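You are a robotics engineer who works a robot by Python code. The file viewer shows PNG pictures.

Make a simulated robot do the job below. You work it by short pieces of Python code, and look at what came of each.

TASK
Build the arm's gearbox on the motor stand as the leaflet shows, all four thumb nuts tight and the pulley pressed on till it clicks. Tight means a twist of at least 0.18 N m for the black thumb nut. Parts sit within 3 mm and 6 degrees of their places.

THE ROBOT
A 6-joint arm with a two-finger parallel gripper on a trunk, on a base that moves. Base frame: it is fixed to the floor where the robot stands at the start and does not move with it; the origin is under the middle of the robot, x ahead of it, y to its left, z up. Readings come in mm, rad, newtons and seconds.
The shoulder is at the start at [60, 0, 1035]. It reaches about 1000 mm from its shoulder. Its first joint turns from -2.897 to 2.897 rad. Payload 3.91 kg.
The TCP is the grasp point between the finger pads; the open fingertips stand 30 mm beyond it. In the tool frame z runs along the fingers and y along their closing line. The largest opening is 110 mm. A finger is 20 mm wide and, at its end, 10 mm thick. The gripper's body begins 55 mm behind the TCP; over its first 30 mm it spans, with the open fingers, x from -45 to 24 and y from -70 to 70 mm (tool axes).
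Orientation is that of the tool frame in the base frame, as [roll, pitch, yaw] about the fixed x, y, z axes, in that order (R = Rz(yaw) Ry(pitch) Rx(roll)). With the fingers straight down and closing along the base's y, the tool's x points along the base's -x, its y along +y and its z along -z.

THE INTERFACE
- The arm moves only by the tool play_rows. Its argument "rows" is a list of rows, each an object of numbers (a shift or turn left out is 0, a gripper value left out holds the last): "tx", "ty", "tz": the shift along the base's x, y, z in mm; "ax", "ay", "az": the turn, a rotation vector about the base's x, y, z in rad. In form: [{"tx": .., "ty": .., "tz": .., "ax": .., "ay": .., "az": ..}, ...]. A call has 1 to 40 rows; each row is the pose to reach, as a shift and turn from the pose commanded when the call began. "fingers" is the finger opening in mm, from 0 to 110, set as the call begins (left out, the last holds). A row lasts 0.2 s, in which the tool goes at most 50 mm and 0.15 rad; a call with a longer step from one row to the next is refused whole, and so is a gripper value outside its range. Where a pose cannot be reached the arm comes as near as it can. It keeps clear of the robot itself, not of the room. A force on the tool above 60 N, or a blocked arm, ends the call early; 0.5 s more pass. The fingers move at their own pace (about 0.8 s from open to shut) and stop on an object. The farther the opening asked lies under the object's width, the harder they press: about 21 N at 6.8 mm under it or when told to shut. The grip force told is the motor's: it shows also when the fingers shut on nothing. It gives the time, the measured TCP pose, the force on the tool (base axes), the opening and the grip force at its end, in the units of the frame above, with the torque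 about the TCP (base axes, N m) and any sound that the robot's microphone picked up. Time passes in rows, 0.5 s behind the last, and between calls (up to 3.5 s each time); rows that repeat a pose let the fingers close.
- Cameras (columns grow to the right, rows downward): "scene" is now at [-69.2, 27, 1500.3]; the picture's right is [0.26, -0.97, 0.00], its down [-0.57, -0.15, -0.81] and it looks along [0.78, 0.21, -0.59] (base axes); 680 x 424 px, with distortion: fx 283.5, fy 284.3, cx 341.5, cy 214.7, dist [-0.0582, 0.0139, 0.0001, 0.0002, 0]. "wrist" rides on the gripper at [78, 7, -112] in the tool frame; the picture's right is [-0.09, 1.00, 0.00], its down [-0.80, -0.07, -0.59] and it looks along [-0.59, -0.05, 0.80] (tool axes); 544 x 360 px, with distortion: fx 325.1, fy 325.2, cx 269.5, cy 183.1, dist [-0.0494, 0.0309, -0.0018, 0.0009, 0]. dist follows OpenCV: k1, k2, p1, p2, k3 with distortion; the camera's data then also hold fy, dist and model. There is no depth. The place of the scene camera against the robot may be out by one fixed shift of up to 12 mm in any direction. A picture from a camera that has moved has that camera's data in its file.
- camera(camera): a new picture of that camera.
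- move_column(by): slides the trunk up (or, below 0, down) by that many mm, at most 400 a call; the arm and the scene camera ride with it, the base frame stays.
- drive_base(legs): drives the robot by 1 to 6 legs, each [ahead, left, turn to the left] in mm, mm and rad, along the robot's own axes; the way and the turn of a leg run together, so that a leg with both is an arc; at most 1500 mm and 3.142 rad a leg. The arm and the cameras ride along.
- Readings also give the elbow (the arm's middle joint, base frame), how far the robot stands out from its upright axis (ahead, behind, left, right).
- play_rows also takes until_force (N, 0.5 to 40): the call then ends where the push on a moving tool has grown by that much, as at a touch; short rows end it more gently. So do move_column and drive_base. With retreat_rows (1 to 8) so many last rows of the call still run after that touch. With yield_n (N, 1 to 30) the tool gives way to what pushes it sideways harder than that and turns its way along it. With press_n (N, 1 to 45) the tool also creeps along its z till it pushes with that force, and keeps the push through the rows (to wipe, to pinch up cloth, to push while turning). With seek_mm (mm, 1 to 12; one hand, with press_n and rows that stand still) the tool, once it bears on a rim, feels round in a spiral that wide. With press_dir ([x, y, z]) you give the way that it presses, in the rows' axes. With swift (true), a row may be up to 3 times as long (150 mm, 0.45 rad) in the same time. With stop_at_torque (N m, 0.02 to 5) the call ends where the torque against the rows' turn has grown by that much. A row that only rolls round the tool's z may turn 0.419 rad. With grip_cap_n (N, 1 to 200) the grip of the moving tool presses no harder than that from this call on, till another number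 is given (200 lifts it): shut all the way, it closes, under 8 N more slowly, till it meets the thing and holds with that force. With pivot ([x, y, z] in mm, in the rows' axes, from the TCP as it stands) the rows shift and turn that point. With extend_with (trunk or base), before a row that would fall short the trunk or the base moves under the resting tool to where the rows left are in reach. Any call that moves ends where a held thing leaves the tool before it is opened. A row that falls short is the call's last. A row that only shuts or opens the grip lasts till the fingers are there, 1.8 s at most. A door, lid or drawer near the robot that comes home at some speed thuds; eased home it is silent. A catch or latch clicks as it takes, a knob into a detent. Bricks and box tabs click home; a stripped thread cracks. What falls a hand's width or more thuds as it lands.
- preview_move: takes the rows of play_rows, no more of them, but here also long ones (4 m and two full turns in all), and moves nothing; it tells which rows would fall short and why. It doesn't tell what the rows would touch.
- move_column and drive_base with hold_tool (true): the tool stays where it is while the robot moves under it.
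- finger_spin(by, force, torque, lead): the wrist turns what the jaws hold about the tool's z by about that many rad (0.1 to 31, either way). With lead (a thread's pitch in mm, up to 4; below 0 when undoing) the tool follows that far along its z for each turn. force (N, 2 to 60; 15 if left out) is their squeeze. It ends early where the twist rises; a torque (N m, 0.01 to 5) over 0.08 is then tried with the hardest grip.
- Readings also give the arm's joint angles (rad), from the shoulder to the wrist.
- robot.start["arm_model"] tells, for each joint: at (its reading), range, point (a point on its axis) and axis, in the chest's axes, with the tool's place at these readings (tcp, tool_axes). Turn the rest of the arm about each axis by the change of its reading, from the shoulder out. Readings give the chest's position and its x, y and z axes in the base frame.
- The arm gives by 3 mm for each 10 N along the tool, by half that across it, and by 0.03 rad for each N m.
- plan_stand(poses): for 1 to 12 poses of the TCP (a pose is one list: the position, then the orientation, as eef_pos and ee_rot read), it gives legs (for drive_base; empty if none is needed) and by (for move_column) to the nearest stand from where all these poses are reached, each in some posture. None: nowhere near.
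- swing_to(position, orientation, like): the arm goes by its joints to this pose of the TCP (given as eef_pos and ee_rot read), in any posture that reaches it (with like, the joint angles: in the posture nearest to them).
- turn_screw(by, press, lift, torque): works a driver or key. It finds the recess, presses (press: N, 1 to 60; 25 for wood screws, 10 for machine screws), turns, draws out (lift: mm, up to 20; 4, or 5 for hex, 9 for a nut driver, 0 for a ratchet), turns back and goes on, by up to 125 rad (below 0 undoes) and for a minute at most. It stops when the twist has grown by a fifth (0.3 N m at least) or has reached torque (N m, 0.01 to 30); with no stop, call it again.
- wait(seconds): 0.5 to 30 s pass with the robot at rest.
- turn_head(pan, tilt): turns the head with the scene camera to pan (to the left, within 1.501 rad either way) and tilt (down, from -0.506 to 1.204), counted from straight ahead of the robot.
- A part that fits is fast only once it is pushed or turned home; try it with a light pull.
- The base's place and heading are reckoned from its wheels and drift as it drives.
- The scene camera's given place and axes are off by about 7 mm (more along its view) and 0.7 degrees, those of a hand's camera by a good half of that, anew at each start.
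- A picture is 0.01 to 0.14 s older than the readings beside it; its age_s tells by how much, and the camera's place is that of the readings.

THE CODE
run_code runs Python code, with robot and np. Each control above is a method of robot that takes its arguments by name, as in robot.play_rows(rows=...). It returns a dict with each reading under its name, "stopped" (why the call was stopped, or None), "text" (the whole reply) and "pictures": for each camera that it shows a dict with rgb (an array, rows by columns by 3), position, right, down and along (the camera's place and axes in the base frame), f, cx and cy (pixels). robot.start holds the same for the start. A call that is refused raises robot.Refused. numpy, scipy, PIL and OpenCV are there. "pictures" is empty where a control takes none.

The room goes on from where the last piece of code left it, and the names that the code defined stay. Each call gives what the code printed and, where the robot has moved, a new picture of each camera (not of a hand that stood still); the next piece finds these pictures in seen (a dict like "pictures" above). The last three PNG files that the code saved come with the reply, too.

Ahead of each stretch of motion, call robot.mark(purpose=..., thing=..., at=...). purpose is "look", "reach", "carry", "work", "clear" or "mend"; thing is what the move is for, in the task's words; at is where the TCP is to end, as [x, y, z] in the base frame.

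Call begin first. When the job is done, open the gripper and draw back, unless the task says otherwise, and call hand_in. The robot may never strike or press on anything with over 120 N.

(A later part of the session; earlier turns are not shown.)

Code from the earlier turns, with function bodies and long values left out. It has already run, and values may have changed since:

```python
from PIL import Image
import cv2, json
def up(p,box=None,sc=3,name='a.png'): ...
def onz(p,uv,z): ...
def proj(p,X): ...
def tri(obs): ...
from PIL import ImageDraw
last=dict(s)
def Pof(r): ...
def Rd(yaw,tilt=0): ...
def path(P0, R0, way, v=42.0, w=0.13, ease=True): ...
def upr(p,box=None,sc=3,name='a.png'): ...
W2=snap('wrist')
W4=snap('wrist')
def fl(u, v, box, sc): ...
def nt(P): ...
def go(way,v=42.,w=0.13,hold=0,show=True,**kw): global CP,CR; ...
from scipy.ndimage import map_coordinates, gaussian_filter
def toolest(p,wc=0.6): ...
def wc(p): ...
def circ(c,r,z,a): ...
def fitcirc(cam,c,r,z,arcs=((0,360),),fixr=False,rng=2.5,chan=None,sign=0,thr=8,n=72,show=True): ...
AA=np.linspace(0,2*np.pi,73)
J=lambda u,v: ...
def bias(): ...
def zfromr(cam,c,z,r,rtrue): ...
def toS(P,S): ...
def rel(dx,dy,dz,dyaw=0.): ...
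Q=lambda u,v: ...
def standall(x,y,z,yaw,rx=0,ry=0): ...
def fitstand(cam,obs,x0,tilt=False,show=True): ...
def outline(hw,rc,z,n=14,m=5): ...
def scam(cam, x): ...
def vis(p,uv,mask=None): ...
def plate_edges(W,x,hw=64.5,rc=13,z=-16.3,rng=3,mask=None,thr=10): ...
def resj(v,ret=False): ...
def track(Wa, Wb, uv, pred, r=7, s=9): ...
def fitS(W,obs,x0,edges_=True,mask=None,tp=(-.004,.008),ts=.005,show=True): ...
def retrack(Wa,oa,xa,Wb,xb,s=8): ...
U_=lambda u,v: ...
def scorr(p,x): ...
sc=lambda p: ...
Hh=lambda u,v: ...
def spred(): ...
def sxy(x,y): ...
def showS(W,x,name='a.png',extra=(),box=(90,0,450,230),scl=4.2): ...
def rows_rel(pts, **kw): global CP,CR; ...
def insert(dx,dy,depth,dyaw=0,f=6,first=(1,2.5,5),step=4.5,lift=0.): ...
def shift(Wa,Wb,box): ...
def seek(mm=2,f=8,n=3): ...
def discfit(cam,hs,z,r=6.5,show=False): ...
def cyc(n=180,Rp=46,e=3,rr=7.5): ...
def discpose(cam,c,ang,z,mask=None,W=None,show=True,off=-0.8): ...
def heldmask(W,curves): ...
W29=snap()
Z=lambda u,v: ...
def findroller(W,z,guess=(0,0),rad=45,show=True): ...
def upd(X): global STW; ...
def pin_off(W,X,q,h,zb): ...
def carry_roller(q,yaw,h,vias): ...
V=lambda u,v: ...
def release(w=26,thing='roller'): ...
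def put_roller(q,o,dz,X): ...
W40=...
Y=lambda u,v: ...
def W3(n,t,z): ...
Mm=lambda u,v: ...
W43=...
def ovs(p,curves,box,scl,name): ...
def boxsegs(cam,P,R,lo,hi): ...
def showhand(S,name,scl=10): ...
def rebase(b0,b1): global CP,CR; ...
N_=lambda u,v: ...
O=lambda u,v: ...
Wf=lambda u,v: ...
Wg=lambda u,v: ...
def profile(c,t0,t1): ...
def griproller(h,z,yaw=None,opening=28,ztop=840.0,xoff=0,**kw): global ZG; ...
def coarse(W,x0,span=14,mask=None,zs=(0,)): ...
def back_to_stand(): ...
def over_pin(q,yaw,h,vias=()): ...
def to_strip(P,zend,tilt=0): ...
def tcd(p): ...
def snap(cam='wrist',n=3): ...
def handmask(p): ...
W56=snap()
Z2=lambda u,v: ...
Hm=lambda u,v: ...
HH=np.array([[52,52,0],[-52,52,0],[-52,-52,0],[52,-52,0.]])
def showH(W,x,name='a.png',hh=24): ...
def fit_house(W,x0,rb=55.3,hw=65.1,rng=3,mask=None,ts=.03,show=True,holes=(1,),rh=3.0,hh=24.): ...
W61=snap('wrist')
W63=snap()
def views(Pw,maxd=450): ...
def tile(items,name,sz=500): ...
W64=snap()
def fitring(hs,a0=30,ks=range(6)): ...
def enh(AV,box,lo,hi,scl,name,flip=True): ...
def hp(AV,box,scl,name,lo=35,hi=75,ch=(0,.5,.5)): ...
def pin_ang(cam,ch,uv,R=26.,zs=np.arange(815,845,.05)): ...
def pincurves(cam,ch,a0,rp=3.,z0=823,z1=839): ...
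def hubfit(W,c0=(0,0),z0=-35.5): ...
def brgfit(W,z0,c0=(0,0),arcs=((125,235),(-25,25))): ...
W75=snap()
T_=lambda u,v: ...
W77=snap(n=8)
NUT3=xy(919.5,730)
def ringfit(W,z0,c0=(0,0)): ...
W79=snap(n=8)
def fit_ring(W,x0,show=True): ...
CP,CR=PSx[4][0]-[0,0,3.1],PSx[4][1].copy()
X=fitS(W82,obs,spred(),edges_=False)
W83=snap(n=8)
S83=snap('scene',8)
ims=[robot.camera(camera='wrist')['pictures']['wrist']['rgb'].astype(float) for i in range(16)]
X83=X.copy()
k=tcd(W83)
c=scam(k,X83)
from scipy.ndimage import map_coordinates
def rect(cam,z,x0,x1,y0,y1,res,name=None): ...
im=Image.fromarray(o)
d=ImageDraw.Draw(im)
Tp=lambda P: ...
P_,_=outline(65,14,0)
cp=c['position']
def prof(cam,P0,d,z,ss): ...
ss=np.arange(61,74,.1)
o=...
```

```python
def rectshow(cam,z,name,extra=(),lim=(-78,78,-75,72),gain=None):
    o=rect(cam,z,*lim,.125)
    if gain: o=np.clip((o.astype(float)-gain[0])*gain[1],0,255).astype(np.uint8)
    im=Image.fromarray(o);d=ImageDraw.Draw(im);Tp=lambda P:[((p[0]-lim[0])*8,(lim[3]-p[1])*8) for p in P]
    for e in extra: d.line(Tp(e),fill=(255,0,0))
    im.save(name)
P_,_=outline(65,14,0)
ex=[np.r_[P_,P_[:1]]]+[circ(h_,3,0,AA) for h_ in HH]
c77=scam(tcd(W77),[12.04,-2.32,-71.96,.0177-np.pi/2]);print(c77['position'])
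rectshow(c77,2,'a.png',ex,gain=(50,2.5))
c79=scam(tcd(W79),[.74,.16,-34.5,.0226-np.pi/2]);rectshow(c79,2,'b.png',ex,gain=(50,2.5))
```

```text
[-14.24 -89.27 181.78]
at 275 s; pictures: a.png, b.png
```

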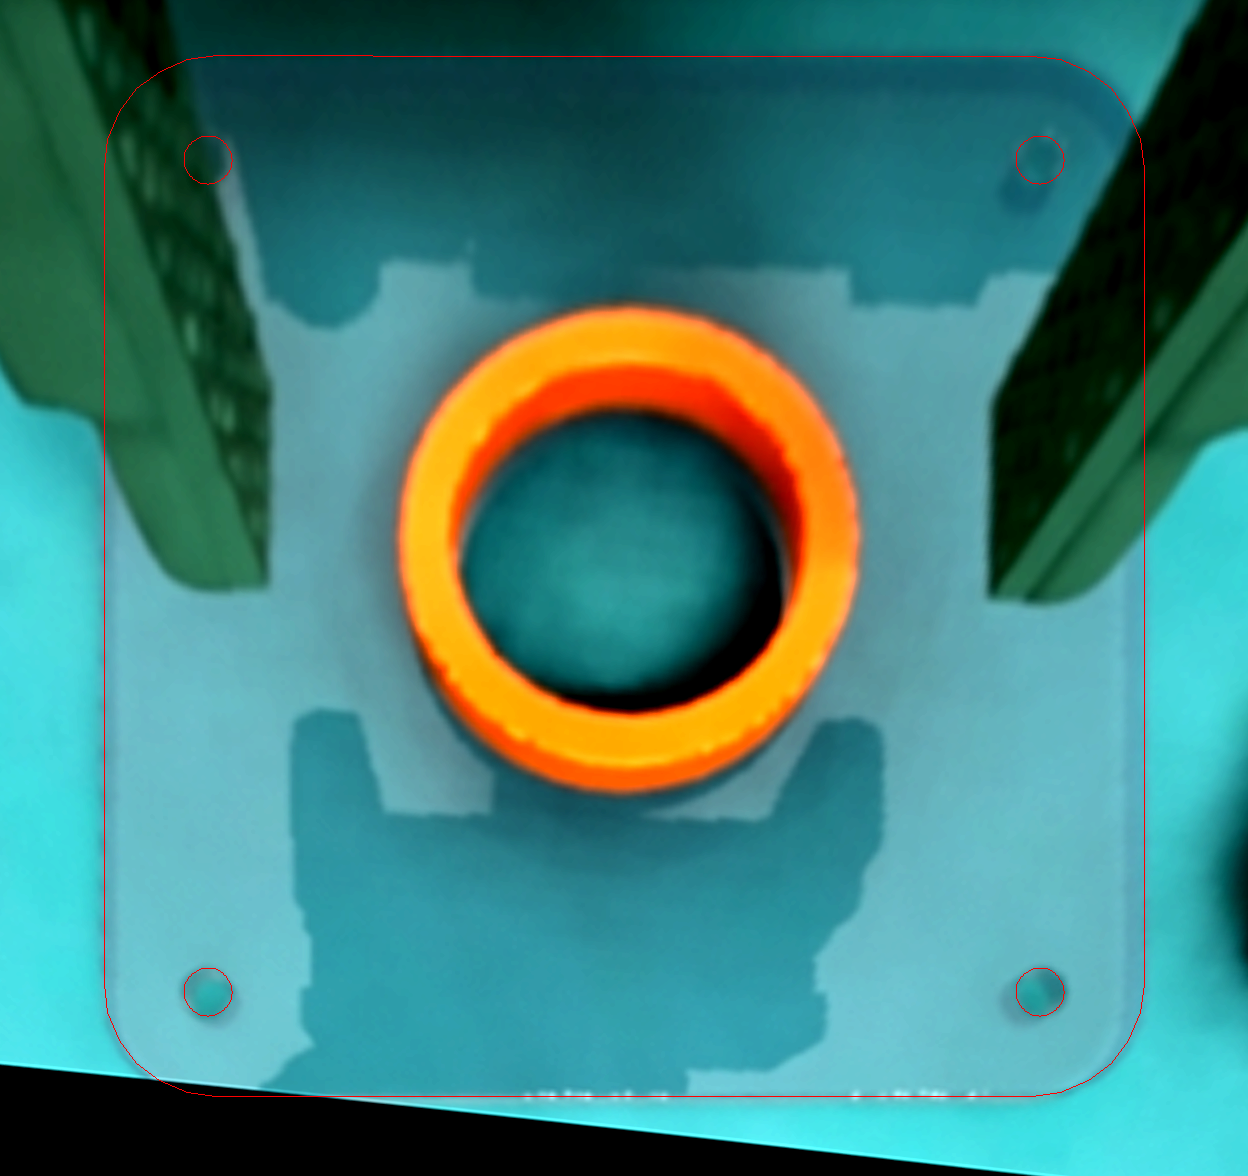

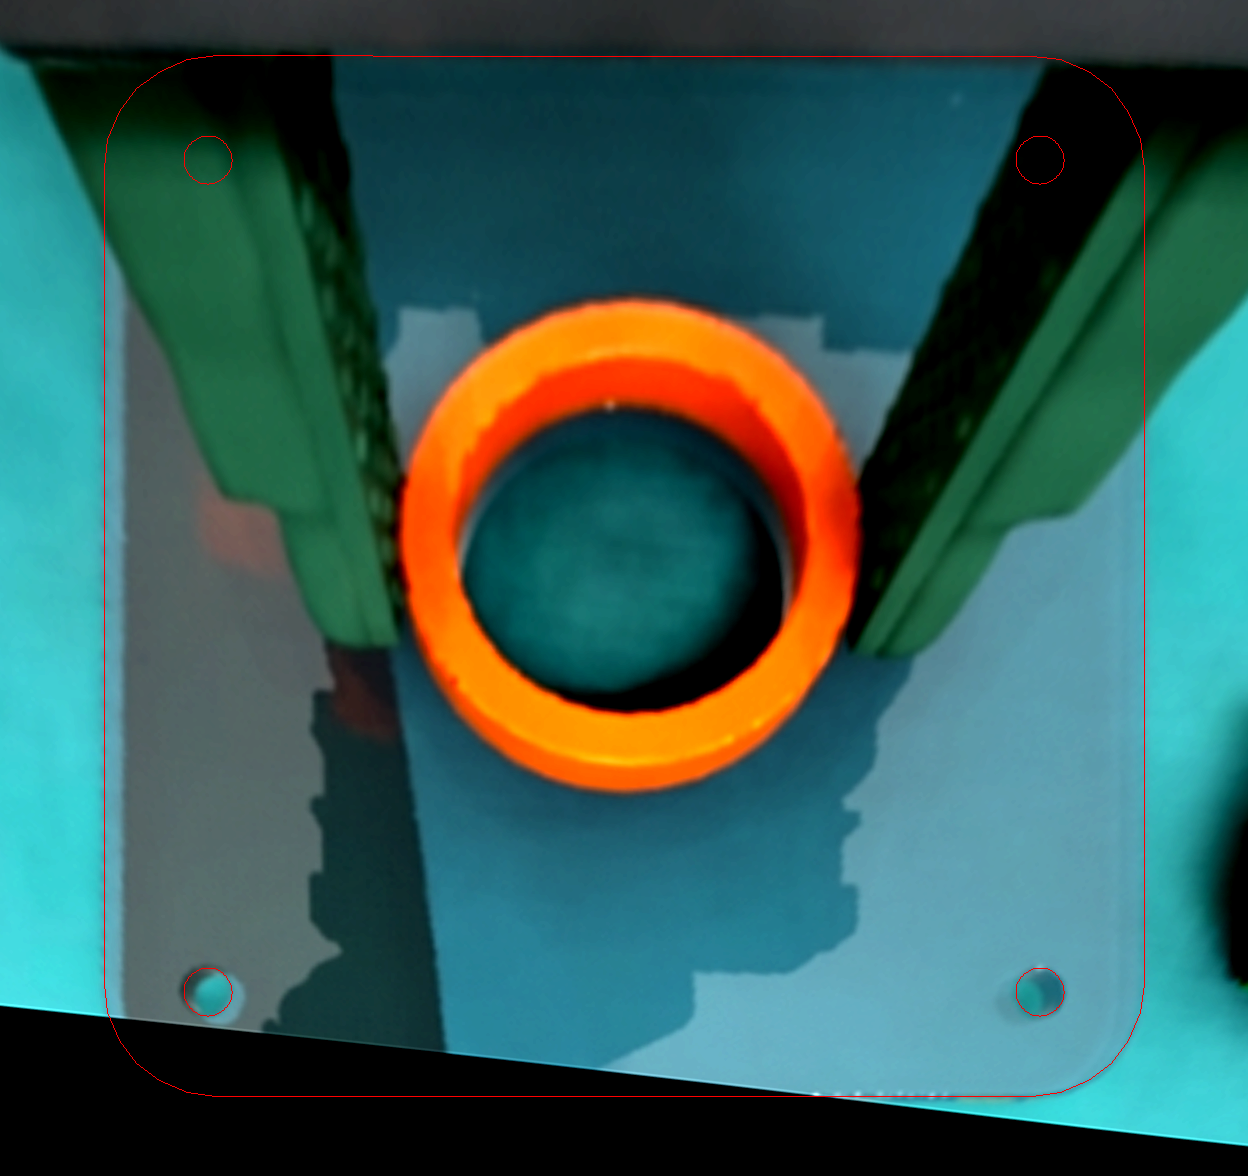

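```python
robot.mark(purpose='work',thing='cover',at=(CP-[0,0,5]).tolist())
z0=Pof(last)[2];CP0,CR0=CP.copy(),CR.copy()
r=rows_rel([(0,0,0)]*7,press_n=12,press_dir=[0,0,-1]);print('sank',z0-Pof(r)[2])
W84=snap(n=8);upr(W84,(90,0,450,230),4,'a.png');S84=snap('scene',8);up(S84,(510,215,610,295),12,'b.png')
```

```text
pos [748.8 171.  947. ] yaw 0.535 z [ -93.  -53. -994.] F [-1.2, 0.2, 11.6] T [0.23, 0.06, 0.03] w 62.2 g 0.0 stop None
   > mean force: [-0.42, -0.08, 10.81]
   > joints allow a turn about the tool's z of: [3.84, -2.094]
sank 0.2999999999999545
at 277 s; pictures: scene, wrist, a.png, b.png
```

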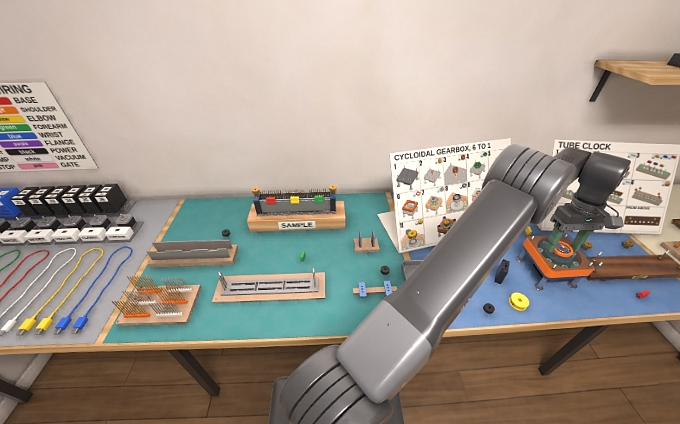

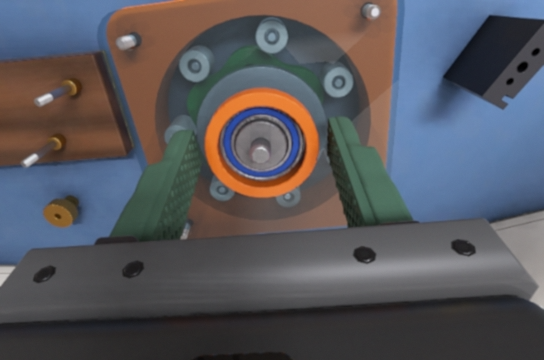

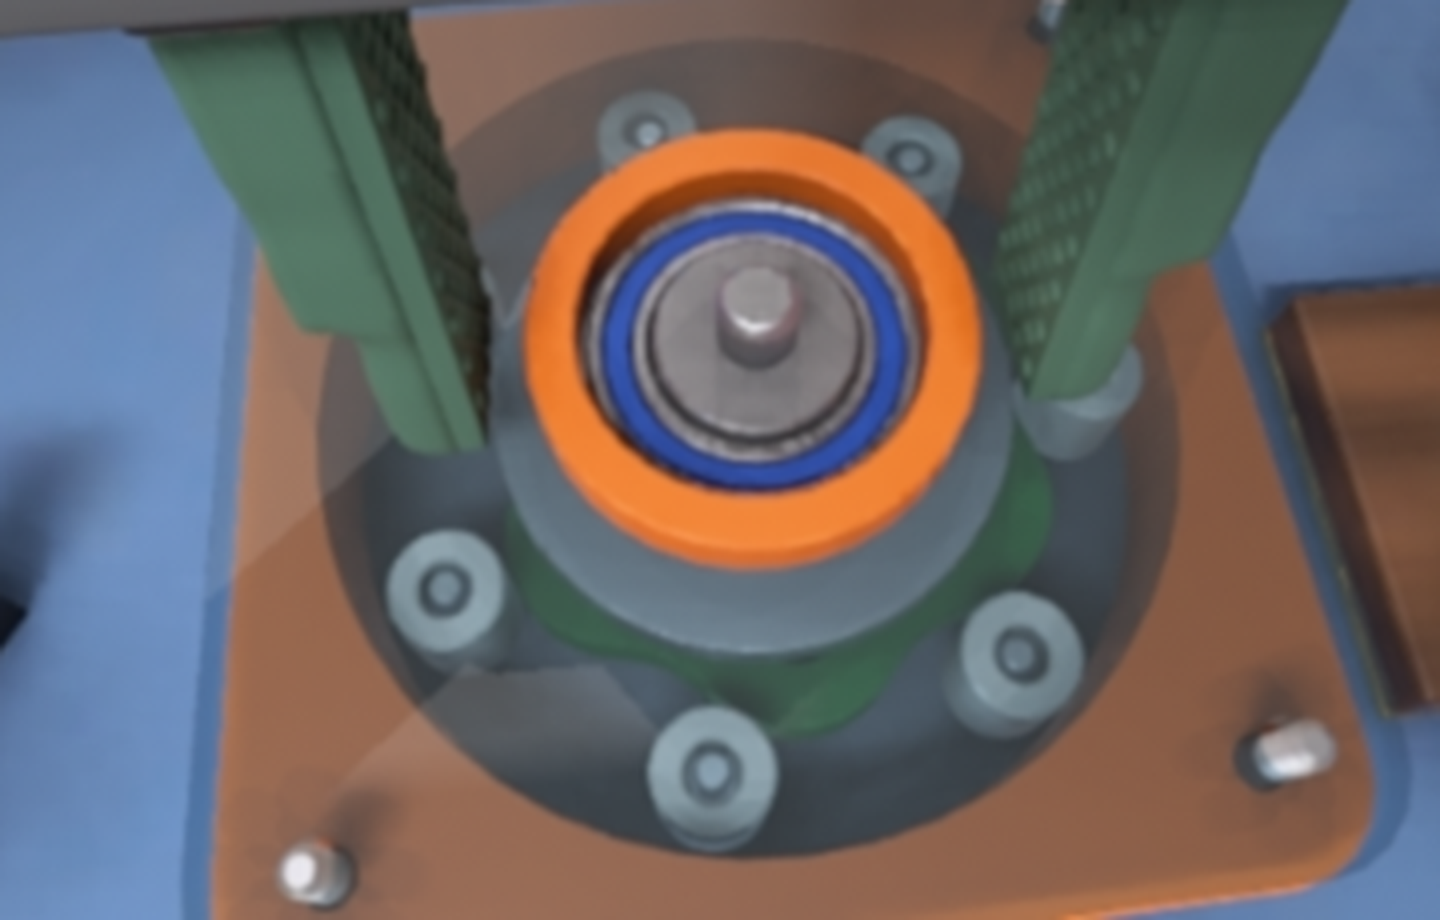

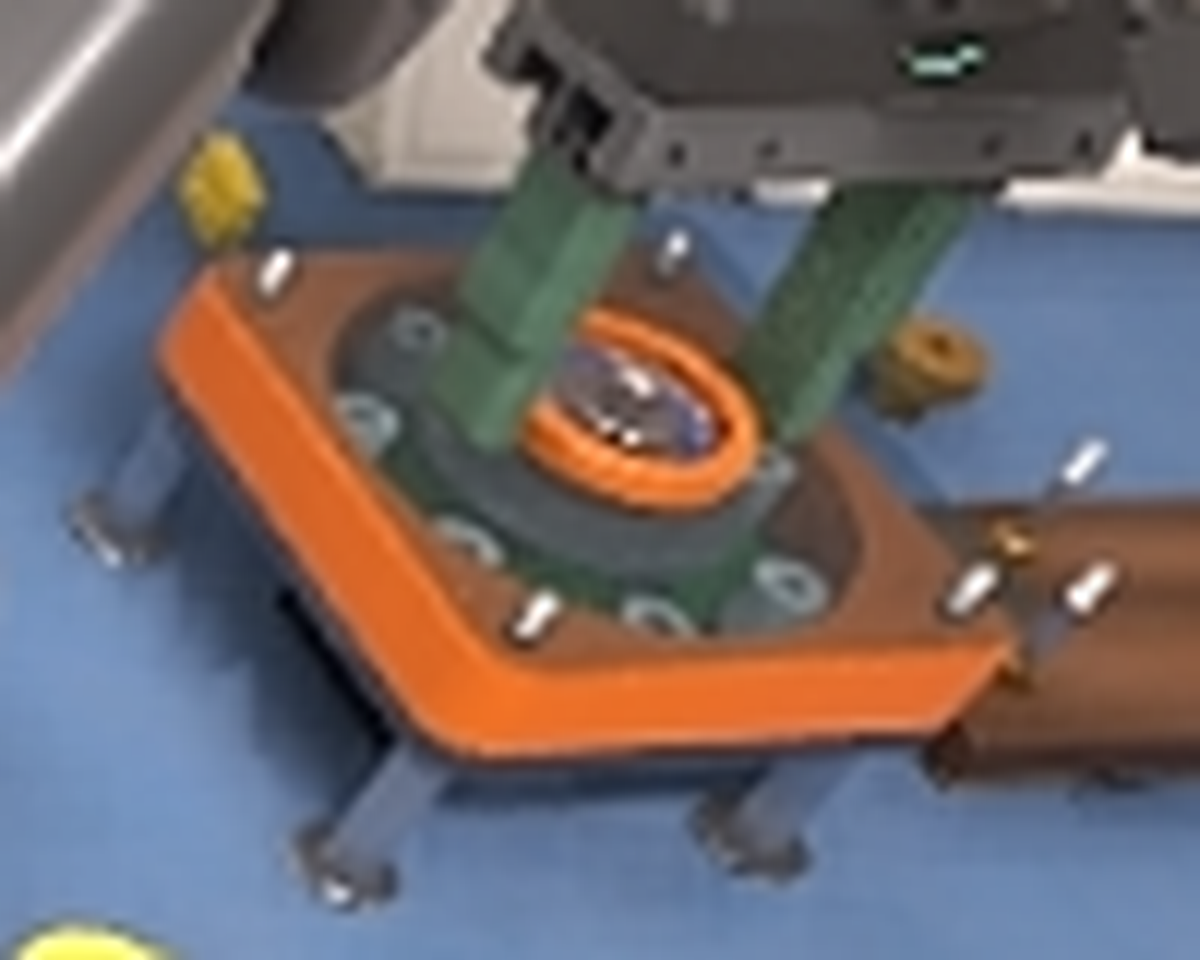

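```python
tile([(W63,(225,47),22),(W75,(112,49),22),(W64,(15,45),22)],'a.png',480)
st=np.r_[sxy(52,-52),910.]
vs=views(st,260);print(vs)
vs2=views(np.r_[sxy(-52,52),910.],260);print(vs2)
upr(W2,None,2.6,'b.png')
```

```text
[('W4', array([240., 102.]), 201), ('W5', array([239.,  85.]), 198), ('W12', array([193., 175.]), 221), ('W13', array([184., 207.]), 198), ('W14', array([182., 206.]), 198), ('W19', array([182., 212.]), 192), ('W20', array([180., 219.]), 188), ('W21', array([177., 218.]), 188), ('W22', array([178., 220.]), 188), ('W23', array([179., 219.]), 187), ('W28', array([124., 107.]), 166), ('W29', array([106., 123.]), 151), ('W30', array([109., 123.]), 151), ('W31', array([111., 127.]), 151), ('W32', array([109., 127.]), 151), ('W37', array([237., 167.]), 171), ('W38', array([235., 190.]), 156), ('W43', array([224.,  34.]), 146), ('W50', array([207., 165.]), 210), ('W51', array([193., 212.]), 196), ('W56', array([ 62., 127.]), 188), ('W62', array([19., 46.]), 204), ('W64', array([17., 45.]), 206), ('W69', array([123.,  74.]), 177), ('W70', array([110.,  83.]), 164), ('W71', array([109.,  83.]), 163), ('W74', array([129.,  44.]), 171), ('W75', array([115.,  50.]), 158), ('W76', array([115.,  51.]), 157), ('W80', array([139.,  32.]), 175), ('W81', array([135.,  38.]), 171), ('W82', array([130.,  42.]), 168), ('W83', array([130.,  42.]), 168), ('W84', array([131.,  43.]), 167)]
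[('W28', array([423., 153.]), 182), ('W29', array([438., 173.]), 167), ('W30', array([440., 173.]), 168), ('W31', array([439., 176.]), 169), ('W32', array([438., 176.]), 169), ('W35', array([366., 148.]), 173), ('W40', array([452.,  81.]), 174), ('W43', array([488., 161.]), 204), ('W50', array([445., 130.]), 222), ('W51', array([452., 177.]), 203), ('W53', array([297., 181.]), 178), ('W62', array([258., 199.]), 210), ('W64', array([256., 199.]), 210), ('W69', array([377., 179.]), 201), ('W70', array([384., 193.]), 189), ('W71', array([384., 194.]), 189), ('W74', array([360., 193.]), 205), ('W75', array([366., 208.]), 193), ('W76', array([366., 209.]), 193), ('W80', array([357., 188.]), 211), ('W81', array([357., 195.]), 208), ('W82', array([361., 212.]), 196), ('W83', array([361., 212.]), 196), ('W84', array([362., 212.]), 196)]
at 277 s; pictures: a.png, b.png
```

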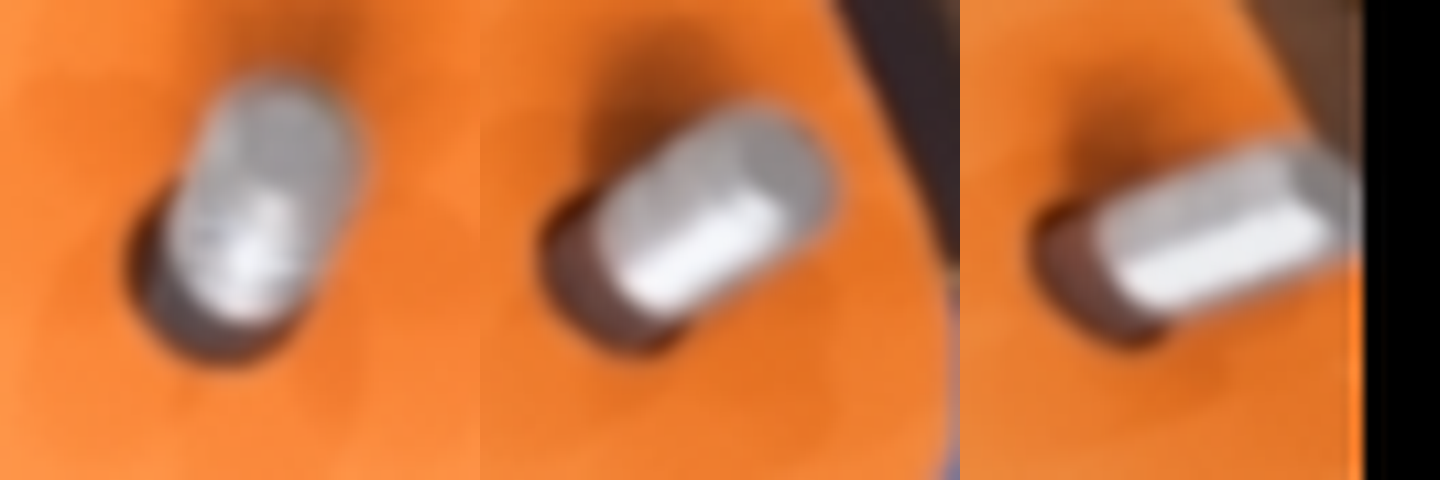

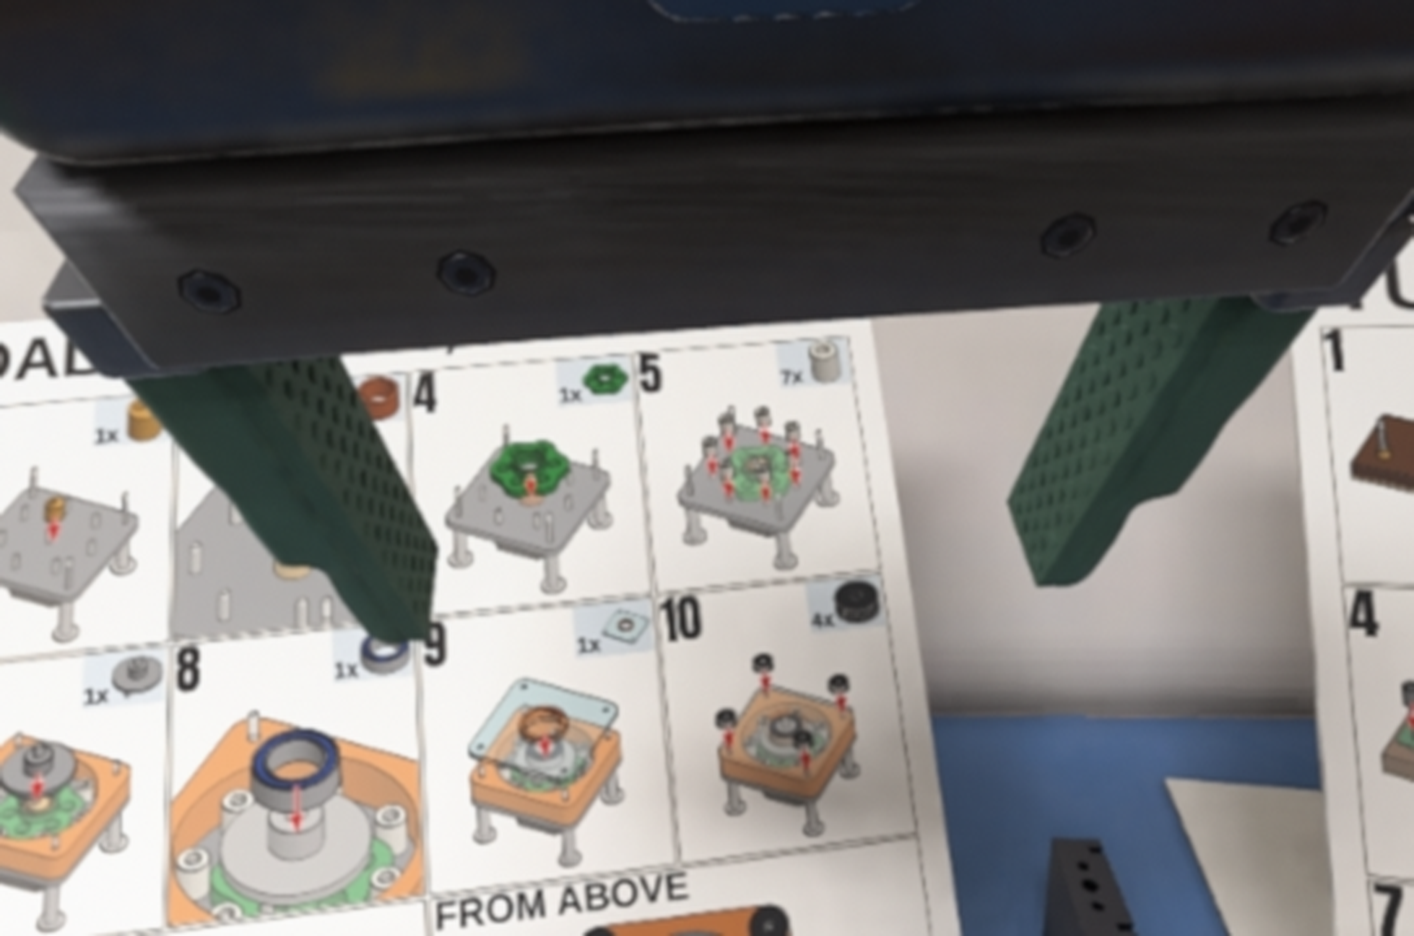

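```python
tile([(W29,(114,116),32),(W29,(430,165),32),(W43,(226,30),30)],'a.png',520)
tile([(W56,(70,120),32),(W40,(445,78),32),(W4,(241,96),26)],'b.png',520)
# leaflet, finished picture
print(views(W3(865,-20,875),500))
```

```text
[]
at 277 s; pictures: a.png, b.png
```

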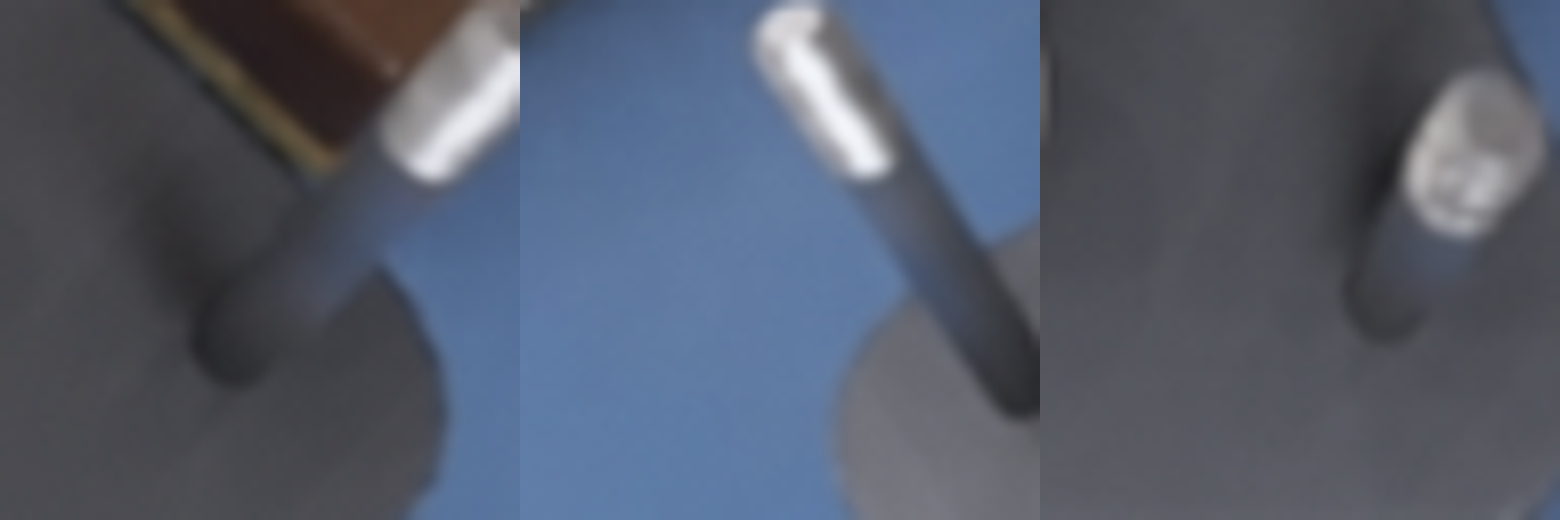

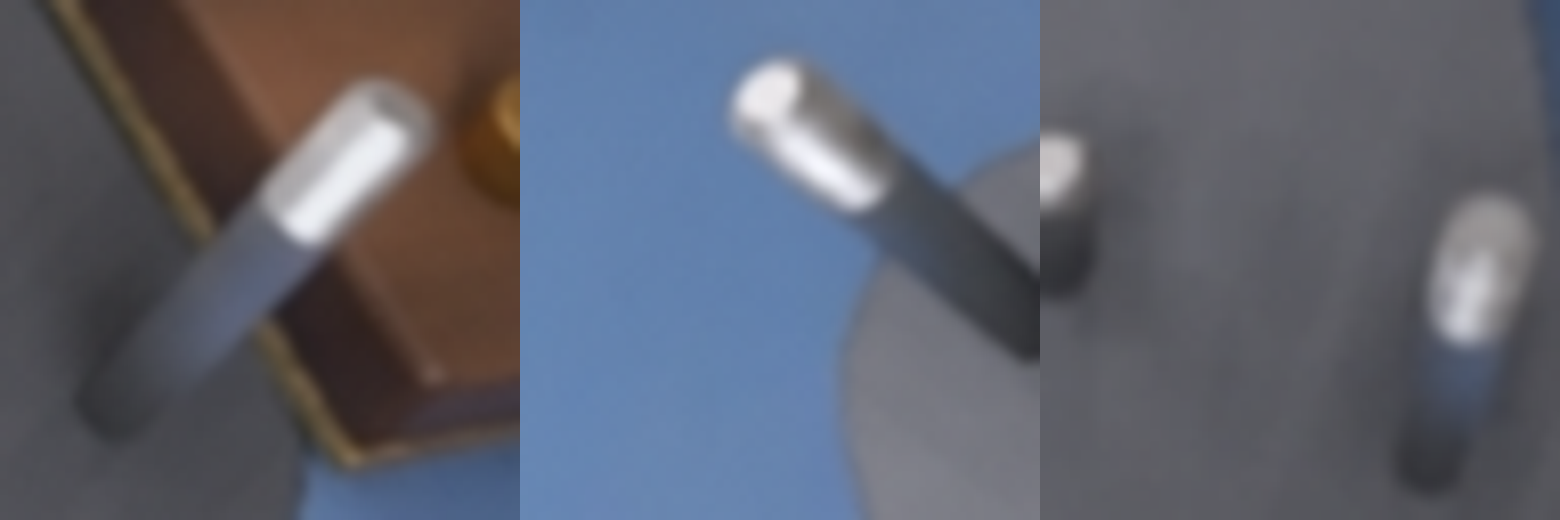

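```python
robot.mark(purpose='mend',thing='cover',at=(CP-[0,0,3]).tolist())
z0=Pof(last)[2]
r=rows_rel([(-.5,0,0),(-1,0,0),(-1.5,0,0),(-2,0,0),(-2,0,0),(-2,0,0),(-2,0,0)],press_n=8,press_dir=[0,0,-1]);print('sank',z0-Pof(r)[2])
W85=snap(n=8);upr(W85,(90,0,450,230),4,'a.png');S85=snap('scene',8);up(S85,(510,215,610,295),12,'b.png')
```

```text
pos [747.7 169.7 943.9] yaw 0.534 z [ -92.  -55. -994.] F [2.0, 0.8, 8.9] T [0.2, -0.02, -0.05] w 62.5 g 0.1 stop None
   > mean force: [0.61, 0.17, 5.0]
   > joints allow a turn about the tool's z of: [3.84, -2.094]
sank 3.1000000000000227
at 279 s; pictures: scene, wrist, a.png, b.png
```

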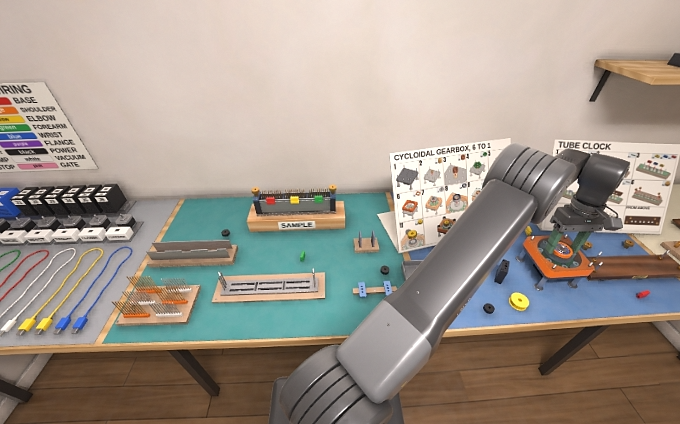

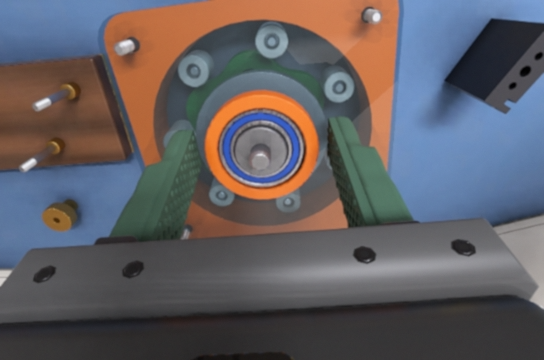

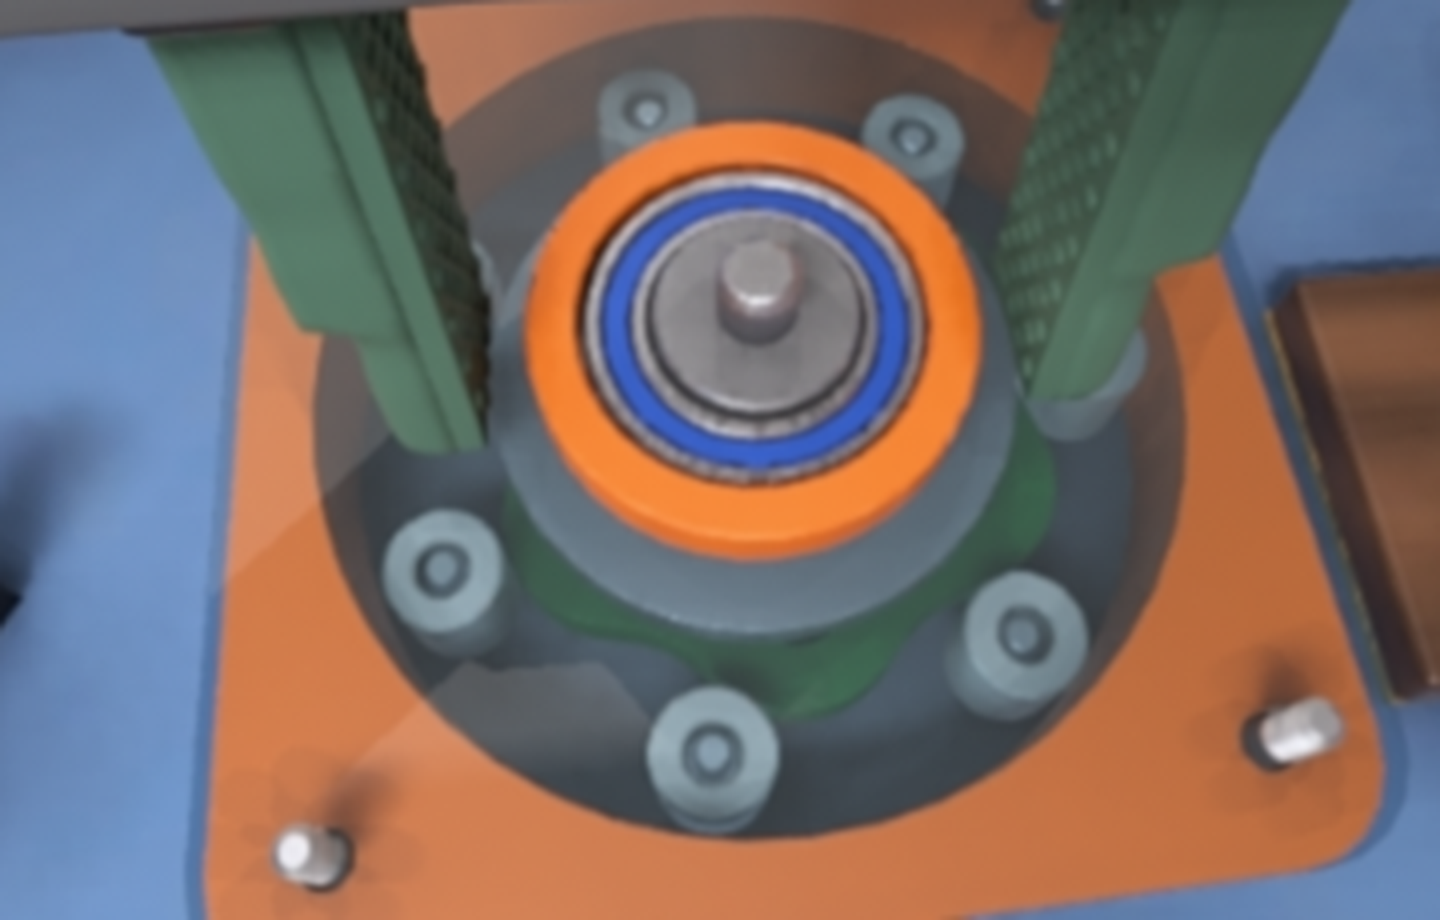

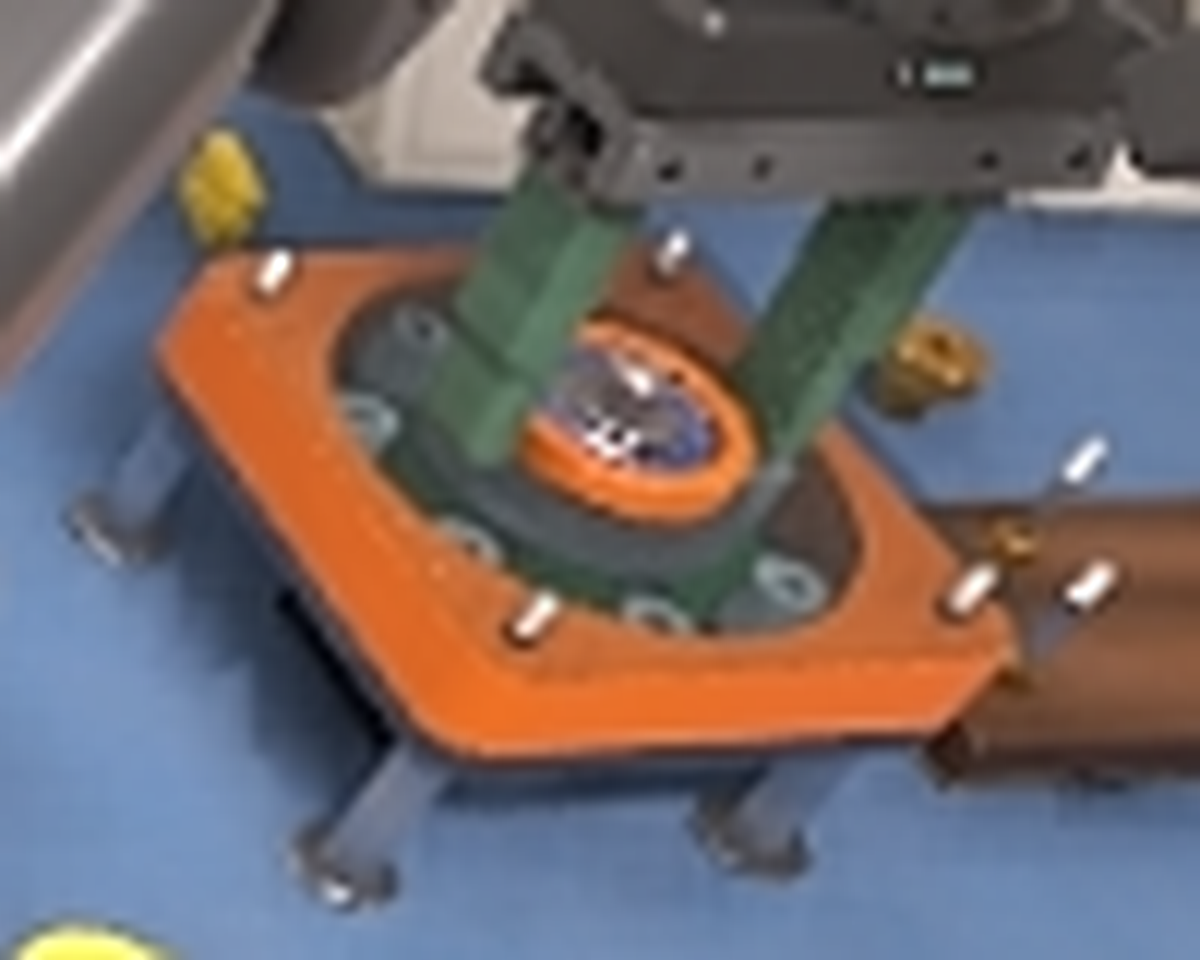

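```python
robot.mark(purpose='reach',thing='black thumb nut',at=np.r_[NUT3,856].tolist())
n3=nt(NUT3)
way=[(CP+[0,0,32],Rd(.54,-.07)),(W3(718,-150,998),Rd(.54)),(W3(730,220,1005),Rd(.55)),(W3(815,590,990),Rd(.58)),(W3(900,722,950),Rd(.6)),(W3(n3[0]-3,n3[1],893),Rd(.6))]
ps=path(CP,CR,way);print(len(ps),[(*np.round(nt(p)).astype(int).tolist(),round(p[2])) for p,_ in ps[-10:]])
go(way,fingers=62)
TILT=0.
W86=snap();upr(W86,None,2.4,'a.png')
```

```text
29 [(773, 489, 997), (785, 526, 995), (799, 561, 992), (818, 595, 990), (841, 631, 985), (865, 670, 976), (886, 702, 965), (900, 722, 950), (911, 730, 916), (916, 730, 893)]
pos [ 399.6 1101.   887.6] yaw 0.593 z [   -3.    -6. -1000.] F [0.1, -0.4, -0.1] T [0.03, -0.01, 0.01] w 62.5 g 0.0 stop None
   > joints allow a turn about the tool's z of: [2.269, -3.491]
   meas-cmd [-2.38  0.42 -5.4 ] [-6.  3. -7.]
at 285 s; pictures: scene, wrist, a.png
```

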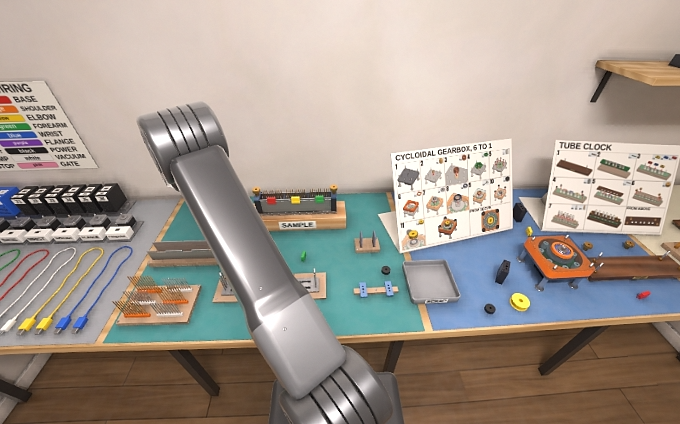

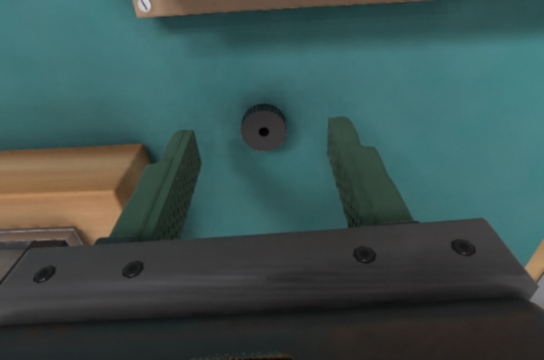

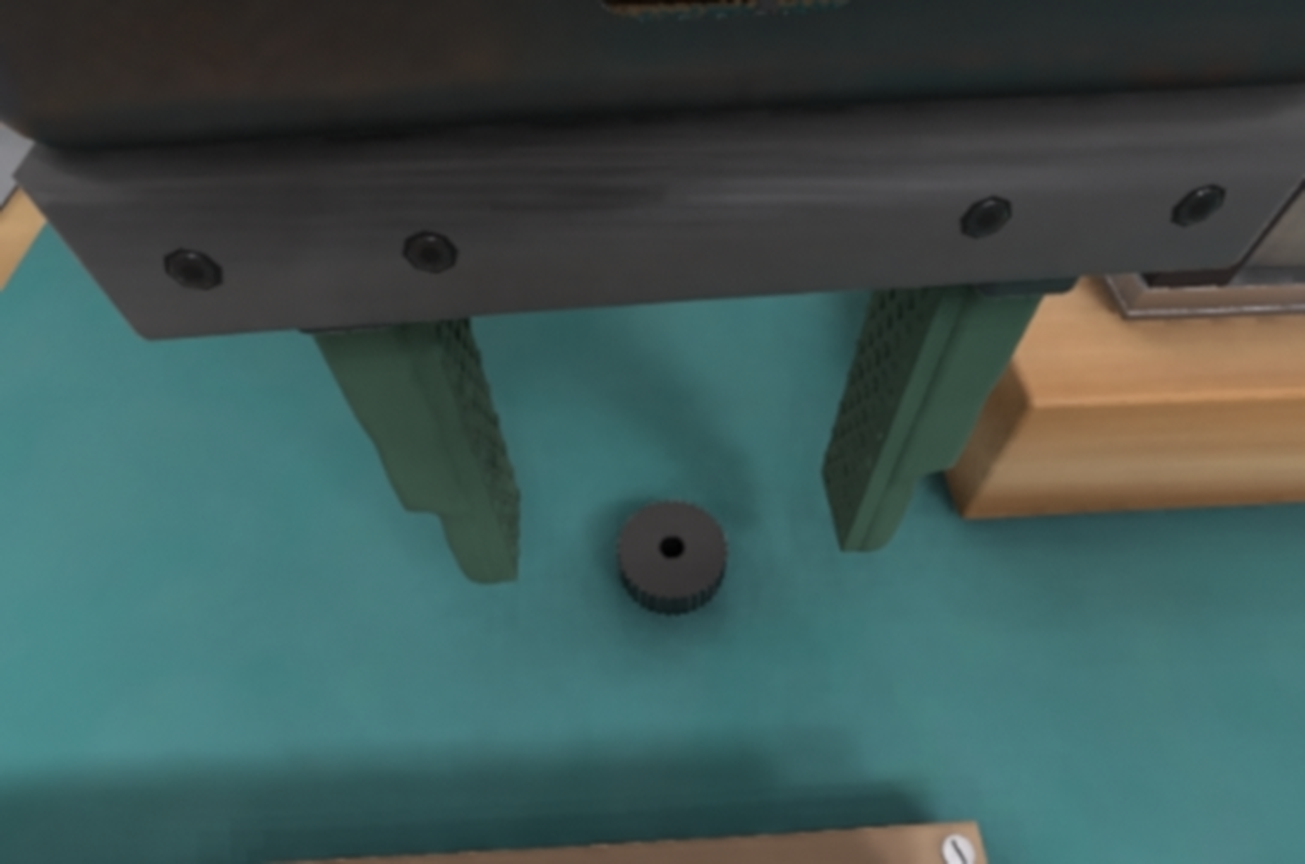

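```python
CP=CP+[-1.2,0.1,-4.2]
def nutfit(W,z0,c0=(0,0),arcs=((-90,90),),show=True,rn=12.5):
    k=tcd(W)
    # the hole: the darkest blob near the guess
    uv=proj(k,np.r_[c0,z0]);g=gaussian_filter(W['rgb'].astype(float).sum(2),2.0);u,v_=int(uv[0]),int(uv[1]);sub=g[v_-11:v_+12,u-11:u+12];i,j=np.unravel_index(sub.argmin(),sub.shape)
    q=onz(k,(u-11+j,v_-11+i),z0)
    ch_,rh,_=fitcirc(k,q,2.6,z0,chan=(1,1,1),sign=1,rng=2,show=show,n=36)
    cc,rr,_=fitcirc(k,ch_,rn,z0,chan=(1,-.6,-.4),sign=-1,rng=2,show=show,arcs=arcs,thr=3)
    return ch_,rh,cc,rr
k=tcd(W86)
for z_ in(-52,-54,-56):
    ch_,rh,cc,rr=nutfit(W86,z_,onz(k,(264,131),z_)[:2],arcs=((0,360),))
    print([(zb,np.linalg.norm(onz(k,fl(672,614,(0,0,544,360),2.4),zb)[:2]-ch_).round(2)) for zb in range(z_-14,z_-9)])
c=wc(W86);Q_,e_=tri([(c,(263.5,131.5)),(wc(W77),(510.5,211.5)),(wc(W61),fl(413,612,(0,0,544,360),2))]);print(nt(Q_),Q_[2],e_,toolest(W86)[0])
upr(W86,(230,95,300,165),12,'a.png')
```

```text
circ c [6.14 0.15] r 2.74 z -52.0 n 36/36 rms 0.05
circ c [5.98 0.18] r 12.73 z -52.0 n 72/72 rms 0.29
[(-66, np.float64(10.55)), (-65, np.float64(10.97)), (-64, np.float64(11.38)), (-63, np.float64(11.8)), (-62, np.float64(12.22))]
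circ c [7.17 0.03] r 2.78 z -54.0 n 36/36 rms 0.05
circ c [7.02 0.06] r 12.88 z -54.0 n 72/72 rms 0.29
[(-68, np.float64(10.75)), (-67, np.float64(11.17)), (-66, np.float64(11.59)), (-65, np.float64(12.01)), (-64, np.float64(12.42))]
circ c [ 8.2 -0.1] r 2.81 z -56.0 n 36/36 rms 0.05
circ c [ 8.05 -0.07] r 13.04 z -56.0 n 72/72 rms 0.29
[(-70, np.float64(10.95)), (-69, np.float64(11.37)), (-68, np.float64(11.79)), (-67, np.float64(12.21)), (-66, np.float64(12.63))]
[920.43 732.1 ] 834.8771967174898 [array([ 0.2, -0.7]), array([0.8, 0.3]), array([-0.5, -1. ])] [ 399.11 1100.8   888.62]
at 285 s; pictures: a.png
```

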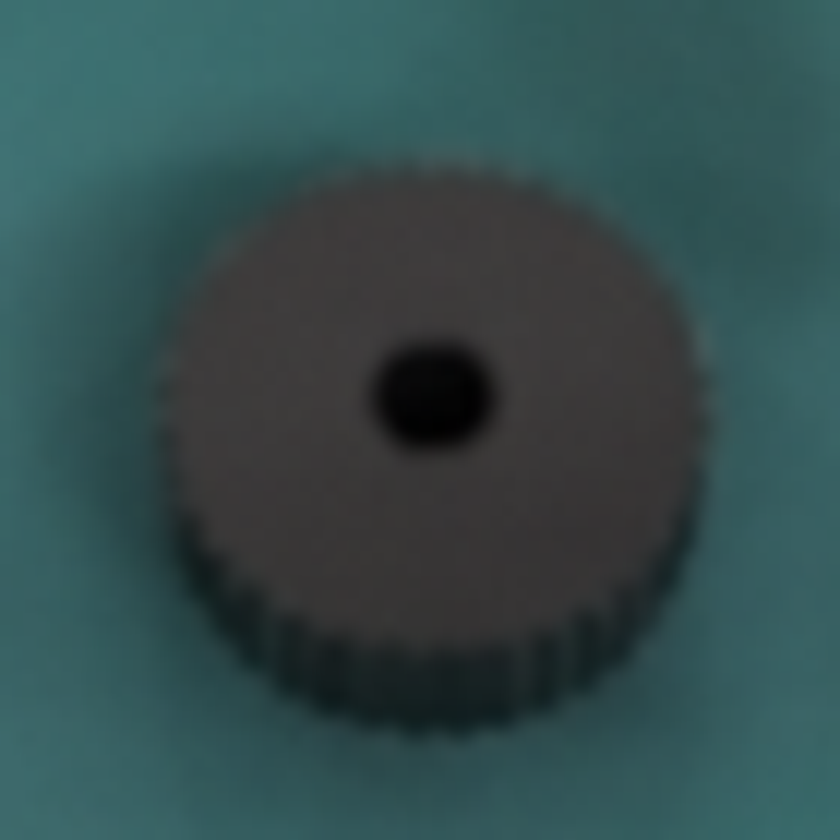

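```python
go([rel(5.6,0,-14),rel(6.6,0,-31.6)],v=20,fingers=38)
W87=snap();nutfit(W87,-22,(0,0),arcs=((0,360),))
upr(W87,(190,80,340,230),6,'a.png')
```

```text
pos [ 406.9 1104.1  857.4] yaw 0.593 z [   -4.    -9. -1000.] F [0.5, -0.5, -0.6] T [-0.02, -0.03, -0.05] w 38.3 g 0.0 stop None
   > joints allow a turn about the tool's z of: [2.269, -3.491]
   meas-cmd [ 0.67 -0.31  0.2 ] [-9.  3. -7.]
circ c [-0.05  1.14] r 2.82 z -22.0 n 36/36 rms 0.07
circ c [-0.16  1.21] r 12.86 z -22.0 n 64/72 rms 0.19
at 286 s; pictures: scene, wrist, a.png
```

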